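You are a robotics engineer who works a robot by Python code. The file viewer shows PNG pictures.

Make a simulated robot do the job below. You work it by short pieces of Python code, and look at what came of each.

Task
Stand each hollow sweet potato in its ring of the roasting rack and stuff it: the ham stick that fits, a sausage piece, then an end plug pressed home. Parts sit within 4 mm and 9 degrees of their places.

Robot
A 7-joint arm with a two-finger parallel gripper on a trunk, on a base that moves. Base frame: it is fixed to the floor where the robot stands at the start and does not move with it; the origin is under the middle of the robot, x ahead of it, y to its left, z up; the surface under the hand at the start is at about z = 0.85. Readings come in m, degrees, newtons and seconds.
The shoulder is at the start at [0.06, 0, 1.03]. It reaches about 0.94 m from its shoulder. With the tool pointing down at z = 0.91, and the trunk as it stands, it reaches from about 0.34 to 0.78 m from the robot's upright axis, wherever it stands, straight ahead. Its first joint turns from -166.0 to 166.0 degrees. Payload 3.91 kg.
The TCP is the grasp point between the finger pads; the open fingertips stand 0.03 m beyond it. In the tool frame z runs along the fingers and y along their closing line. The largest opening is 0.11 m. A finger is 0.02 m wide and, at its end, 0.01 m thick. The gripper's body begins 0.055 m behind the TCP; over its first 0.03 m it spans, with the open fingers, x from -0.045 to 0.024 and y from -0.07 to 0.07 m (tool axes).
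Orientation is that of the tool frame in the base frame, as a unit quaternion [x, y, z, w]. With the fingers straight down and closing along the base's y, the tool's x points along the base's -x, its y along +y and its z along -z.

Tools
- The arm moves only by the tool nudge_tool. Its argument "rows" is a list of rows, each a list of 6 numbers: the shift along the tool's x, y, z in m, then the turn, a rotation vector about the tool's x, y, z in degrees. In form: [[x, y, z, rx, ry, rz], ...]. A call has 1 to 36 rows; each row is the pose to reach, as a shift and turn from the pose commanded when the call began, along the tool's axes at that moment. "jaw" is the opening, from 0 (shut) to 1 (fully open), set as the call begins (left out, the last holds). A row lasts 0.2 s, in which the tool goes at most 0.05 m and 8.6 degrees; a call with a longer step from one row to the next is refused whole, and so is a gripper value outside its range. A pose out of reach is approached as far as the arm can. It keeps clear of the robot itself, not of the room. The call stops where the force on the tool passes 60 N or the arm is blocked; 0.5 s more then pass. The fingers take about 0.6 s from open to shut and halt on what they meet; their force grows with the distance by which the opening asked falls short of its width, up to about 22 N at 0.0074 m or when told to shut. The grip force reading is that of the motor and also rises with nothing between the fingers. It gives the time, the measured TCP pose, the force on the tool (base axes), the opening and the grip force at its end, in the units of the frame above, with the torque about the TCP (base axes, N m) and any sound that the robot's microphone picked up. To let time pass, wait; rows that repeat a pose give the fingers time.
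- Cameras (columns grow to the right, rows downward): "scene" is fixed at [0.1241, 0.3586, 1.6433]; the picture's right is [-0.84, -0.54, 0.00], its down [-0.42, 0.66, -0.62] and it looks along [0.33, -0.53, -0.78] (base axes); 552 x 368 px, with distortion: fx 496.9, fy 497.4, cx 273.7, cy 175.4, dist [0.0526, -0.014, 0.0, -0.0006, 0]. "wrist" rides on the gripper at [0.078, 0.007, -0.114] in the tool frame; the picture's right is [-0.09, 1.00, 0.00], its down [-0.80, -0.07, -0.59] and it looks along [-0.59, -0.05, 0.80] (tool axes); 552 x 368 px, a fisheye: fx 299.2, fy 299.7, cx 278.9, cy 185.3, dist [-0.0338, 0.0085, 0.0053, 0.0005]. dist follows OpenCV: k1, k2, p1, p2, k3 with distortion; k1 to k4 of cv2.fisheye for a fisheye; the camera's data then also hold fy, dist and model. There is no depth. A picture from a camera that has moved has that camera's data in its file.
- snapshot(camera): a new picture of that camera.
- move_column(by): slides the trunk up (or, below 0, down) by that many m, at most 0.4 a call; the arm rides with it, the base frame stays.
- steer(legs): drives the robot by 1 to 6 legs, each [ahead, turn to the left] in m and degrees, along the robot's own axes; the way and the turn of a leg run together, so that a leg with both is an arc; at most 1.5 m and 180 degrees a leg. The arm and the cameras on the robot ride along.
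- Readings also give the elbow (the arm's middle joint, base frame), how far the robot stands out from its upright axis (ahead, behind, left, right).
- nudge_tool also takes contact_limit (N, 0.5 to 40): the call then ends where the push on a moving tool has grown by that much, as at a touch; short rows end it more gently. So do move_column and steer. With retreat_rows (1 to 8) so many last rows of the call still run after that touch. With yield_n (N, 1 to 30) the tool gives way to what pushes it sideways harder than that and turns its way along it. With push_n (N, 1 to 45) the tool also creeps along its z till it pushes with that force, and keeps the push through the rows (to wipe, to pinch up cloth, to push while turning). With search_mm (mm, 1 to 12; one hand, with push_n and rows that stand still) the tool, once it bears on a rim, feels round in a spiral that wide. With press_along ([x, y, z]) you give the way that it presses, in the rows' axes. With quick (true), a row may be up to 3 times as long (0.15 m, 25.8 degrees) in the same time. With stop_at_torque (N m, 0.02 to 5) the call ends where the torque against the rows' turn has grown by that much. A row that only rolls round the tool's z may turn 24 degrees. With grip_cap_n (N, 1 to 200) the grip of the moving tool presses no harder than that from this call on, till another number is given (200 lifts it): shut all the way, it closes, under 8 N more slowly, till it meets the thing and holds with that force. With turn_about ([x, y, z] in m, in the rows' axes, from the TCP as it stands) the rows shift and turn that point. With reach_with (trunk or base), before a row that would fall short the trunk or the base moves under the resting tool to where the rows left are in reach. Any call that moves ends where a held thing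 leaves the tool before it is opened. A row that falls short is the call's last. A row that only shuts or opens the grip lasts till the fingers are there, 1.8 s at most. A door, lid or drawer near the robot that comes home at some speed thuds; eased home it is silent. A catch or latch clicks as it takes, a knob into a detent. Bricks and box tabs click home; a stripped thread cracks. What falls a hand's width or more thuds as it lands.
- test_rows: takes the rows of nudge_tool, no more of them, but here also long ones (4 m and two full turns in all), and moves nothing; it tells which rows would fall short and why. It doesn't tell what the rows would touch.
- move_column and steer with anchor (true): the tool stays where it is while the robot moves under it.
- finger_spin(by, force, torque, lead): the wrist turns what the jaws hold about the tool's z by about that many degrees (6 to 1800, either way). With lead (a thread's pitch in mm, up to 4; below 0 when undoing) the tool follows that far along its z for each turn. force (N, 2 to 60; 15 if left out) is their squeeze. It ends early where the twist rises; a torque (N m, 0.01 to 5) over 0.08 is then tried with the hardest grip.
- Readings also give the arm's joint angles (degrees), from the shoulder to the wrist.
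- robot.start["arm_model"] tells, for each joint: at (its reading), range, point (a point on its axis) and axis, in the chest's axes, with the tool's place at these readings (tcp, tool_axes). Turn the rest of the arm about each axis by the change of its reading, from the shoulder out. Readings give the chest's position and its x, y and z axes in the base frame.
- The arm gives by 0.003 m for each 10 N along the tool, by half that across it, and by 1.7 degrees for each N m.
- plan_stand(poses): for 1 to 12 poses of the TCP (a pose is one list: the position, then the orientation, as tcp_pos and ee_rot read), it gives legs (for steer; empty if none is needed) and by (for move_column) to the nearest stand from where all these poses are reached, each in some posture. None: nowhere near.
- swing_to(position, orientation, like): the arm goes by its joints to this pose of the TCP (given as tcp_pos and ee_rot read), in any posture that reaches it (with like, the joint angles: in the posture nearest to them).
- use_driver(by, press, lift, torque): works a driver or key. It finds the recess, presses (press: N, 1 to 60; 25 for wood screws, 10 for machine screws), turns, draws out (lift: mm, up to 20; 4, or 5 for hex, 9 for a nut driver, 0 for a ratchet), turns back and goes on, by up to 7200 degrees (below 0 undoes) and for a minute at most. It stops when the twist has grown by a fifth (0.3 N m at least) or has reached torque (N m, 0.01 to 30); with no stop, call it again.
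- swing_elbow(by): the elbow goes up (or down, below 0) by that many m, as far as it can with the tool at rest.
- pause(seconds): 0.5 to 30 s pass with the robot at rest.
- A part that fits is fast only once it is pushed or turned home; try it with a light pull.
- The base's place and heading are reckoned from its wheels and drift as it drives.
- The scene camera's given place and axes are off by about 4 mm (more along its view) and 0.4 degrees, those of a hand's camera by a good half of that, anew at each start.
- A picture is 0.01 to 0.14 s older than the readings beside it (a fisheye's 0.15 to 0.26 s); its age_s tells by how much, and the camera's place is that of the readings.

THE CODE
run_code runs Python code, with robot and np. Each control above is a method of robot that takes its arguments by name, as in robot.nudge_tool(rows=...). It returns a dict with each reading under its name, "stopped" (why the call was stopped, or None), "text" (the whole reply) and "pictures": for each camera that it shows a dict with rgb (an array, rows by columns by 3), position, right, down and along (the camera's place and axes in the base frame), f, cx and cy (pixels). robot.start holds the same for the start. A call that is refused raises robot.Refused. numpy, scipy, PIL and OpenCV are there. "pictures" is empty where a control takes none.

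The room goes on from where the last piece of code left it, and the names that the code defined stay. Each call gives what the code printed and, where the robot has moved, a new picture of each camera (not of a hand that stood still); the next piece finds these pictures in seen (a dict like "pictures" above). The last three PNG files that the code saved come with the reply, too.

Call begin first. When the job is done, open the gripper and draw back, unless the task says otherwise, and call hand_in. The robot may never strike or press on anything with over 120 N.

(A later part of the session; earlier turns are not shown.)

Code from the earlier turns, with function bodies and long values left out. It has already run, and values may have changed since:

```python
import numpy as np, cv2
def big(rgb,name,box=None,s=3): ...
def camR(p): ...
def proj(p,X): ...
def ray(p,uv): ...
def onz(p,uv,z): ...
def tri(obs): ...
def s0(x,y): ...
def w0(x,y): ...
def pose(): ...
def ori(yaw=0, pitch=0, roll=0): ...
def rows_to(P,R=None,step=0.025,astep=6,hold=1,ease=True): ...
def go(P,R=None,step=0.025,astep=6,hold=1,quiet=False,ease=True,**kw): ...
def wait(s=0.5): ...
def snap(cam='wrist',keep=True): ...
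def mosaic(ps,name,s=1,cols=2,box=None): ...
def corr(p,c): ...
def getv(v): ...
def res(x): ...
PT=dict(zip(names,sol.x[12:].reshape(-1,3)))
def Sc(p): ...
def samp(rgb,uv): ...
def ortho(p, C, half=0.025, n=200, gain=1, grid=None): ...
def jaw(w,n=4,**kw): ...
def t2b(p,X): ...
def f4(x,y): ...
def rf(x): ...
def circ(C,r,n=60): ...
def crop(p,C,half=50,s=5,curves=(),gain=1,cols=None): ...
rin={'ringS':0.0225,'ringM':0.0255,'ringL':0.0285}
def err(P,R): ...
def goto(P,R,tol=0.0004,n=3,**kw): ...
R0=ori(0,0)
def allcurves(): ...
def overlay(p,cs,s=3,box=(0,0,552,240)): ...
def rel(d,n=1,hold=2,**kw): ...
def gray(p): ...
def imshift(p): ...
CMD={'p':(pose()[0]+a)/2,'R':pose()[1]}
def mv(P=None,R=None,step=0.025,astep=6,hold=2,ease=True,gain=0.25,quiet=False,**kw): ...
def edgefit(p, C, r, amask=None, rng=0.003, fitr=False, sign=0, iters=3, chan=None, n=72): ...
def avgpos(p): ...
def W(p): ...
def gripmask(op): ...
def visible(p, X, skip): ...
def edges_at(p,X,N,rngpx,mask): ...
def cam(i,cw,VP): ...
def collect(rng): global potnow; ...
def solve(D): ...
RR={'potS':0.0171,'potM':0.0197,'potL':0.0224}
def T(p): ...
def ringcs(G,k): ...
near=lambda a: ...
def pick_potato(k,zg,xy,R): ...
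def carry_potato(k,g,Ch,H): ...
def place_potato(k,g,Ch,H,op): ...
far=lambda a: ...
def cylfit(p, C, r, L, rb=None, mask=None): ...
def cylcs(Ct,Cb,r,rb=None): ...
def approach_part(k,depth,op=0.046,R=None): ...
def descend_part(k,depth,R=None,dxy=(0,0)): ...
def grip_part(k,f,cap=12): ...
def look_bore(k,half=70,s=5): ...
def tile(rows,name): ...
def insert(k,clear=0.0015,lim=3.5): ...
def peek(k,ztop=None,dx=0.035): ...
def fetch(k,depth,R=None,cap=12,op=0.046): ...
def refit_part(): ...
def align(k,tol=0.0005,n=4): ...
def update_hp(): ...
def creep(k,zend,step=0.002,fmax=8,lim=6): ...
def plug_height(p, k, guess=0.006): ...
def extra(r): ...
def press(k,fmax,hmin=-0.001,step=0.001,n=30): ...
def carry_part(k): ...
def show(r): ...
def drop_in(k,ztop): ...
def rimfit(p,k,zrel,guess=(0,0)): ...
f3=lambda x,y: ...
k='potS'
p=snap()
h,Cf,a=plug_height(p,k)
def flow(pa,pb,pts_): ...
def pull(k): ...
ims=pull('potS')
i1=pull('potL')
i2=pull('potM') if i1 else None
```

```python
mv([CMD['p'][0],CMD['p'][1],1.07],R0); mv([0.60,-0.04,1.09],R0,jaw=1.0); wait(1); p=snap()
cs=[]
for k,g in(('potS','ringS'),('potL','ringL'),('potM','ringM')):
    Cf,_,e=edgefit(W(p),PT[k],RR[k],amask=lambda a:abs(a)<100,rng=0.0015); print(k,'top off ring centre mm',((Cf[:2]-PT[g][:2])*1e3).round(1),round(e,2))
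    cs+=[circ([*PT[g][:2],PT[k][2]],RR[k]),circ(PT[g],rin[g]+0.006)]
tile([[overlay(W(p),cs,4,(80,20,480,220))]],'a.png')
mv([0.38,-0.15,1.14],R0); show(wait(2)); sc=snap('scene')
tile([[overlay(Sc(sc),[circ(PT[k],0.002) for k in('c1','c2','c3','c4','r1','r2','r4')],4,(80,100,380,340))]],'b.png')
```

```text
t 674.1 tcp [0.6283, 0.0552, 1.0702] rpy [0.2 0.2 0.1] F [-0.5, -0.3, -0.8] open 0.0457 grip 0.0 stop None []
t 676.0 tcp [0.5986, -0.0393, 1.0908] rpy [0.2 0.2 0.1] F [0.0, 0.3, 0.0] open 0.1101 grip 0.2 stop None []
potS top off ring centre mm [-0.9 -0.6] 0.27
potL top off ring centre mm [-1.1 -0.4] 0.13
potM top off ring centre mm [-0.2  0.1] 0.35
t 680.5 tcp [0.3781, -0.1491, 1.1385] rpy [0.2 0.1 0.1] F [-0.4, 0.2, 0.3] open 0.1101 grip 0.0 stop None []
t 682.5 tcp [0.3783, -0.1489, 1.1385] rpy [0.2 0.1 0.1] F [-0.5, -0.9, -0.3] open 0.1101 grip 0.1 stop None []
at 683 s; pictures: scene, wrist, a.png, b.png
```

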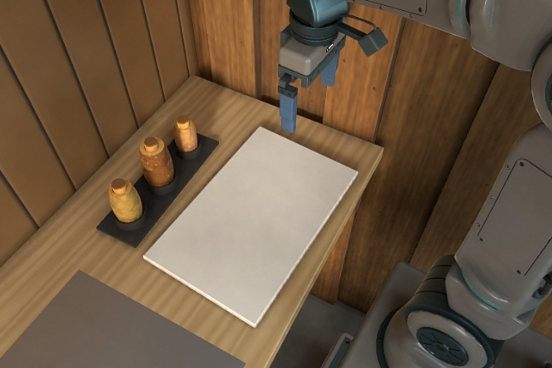

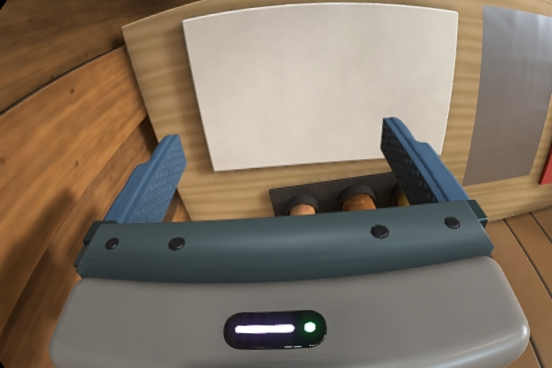

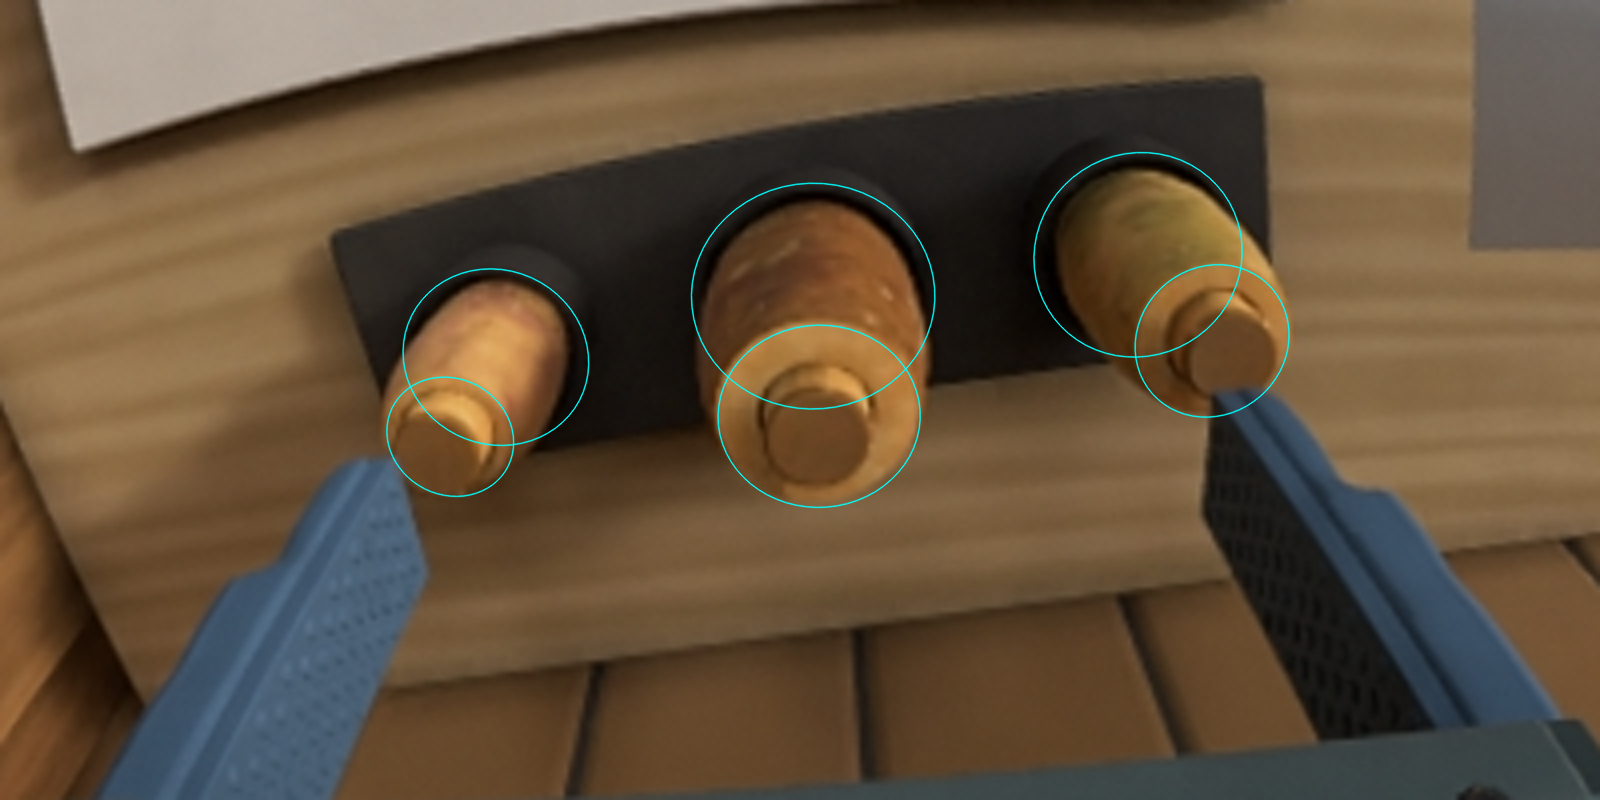

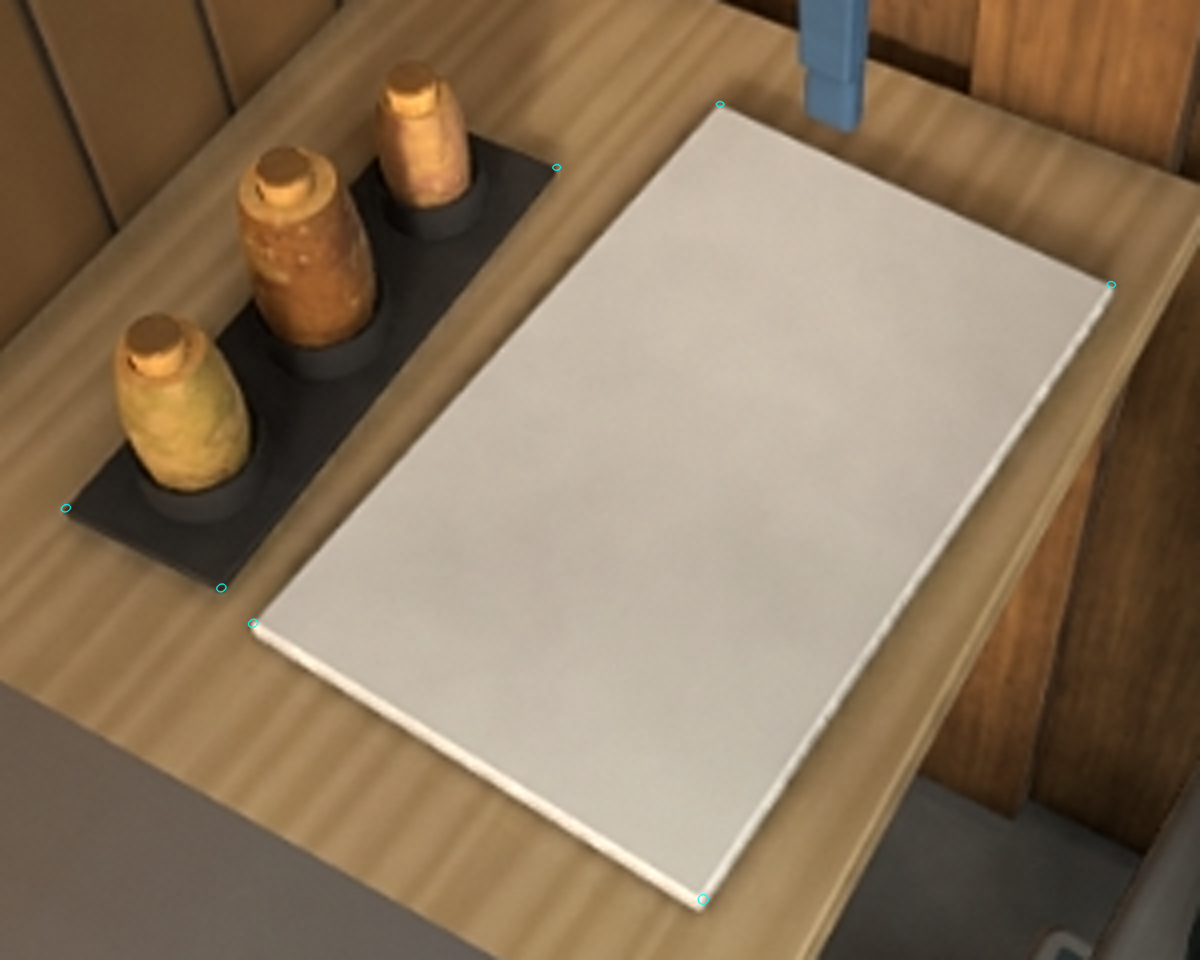

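Request:
hand_in()

```text
Handed in.
```

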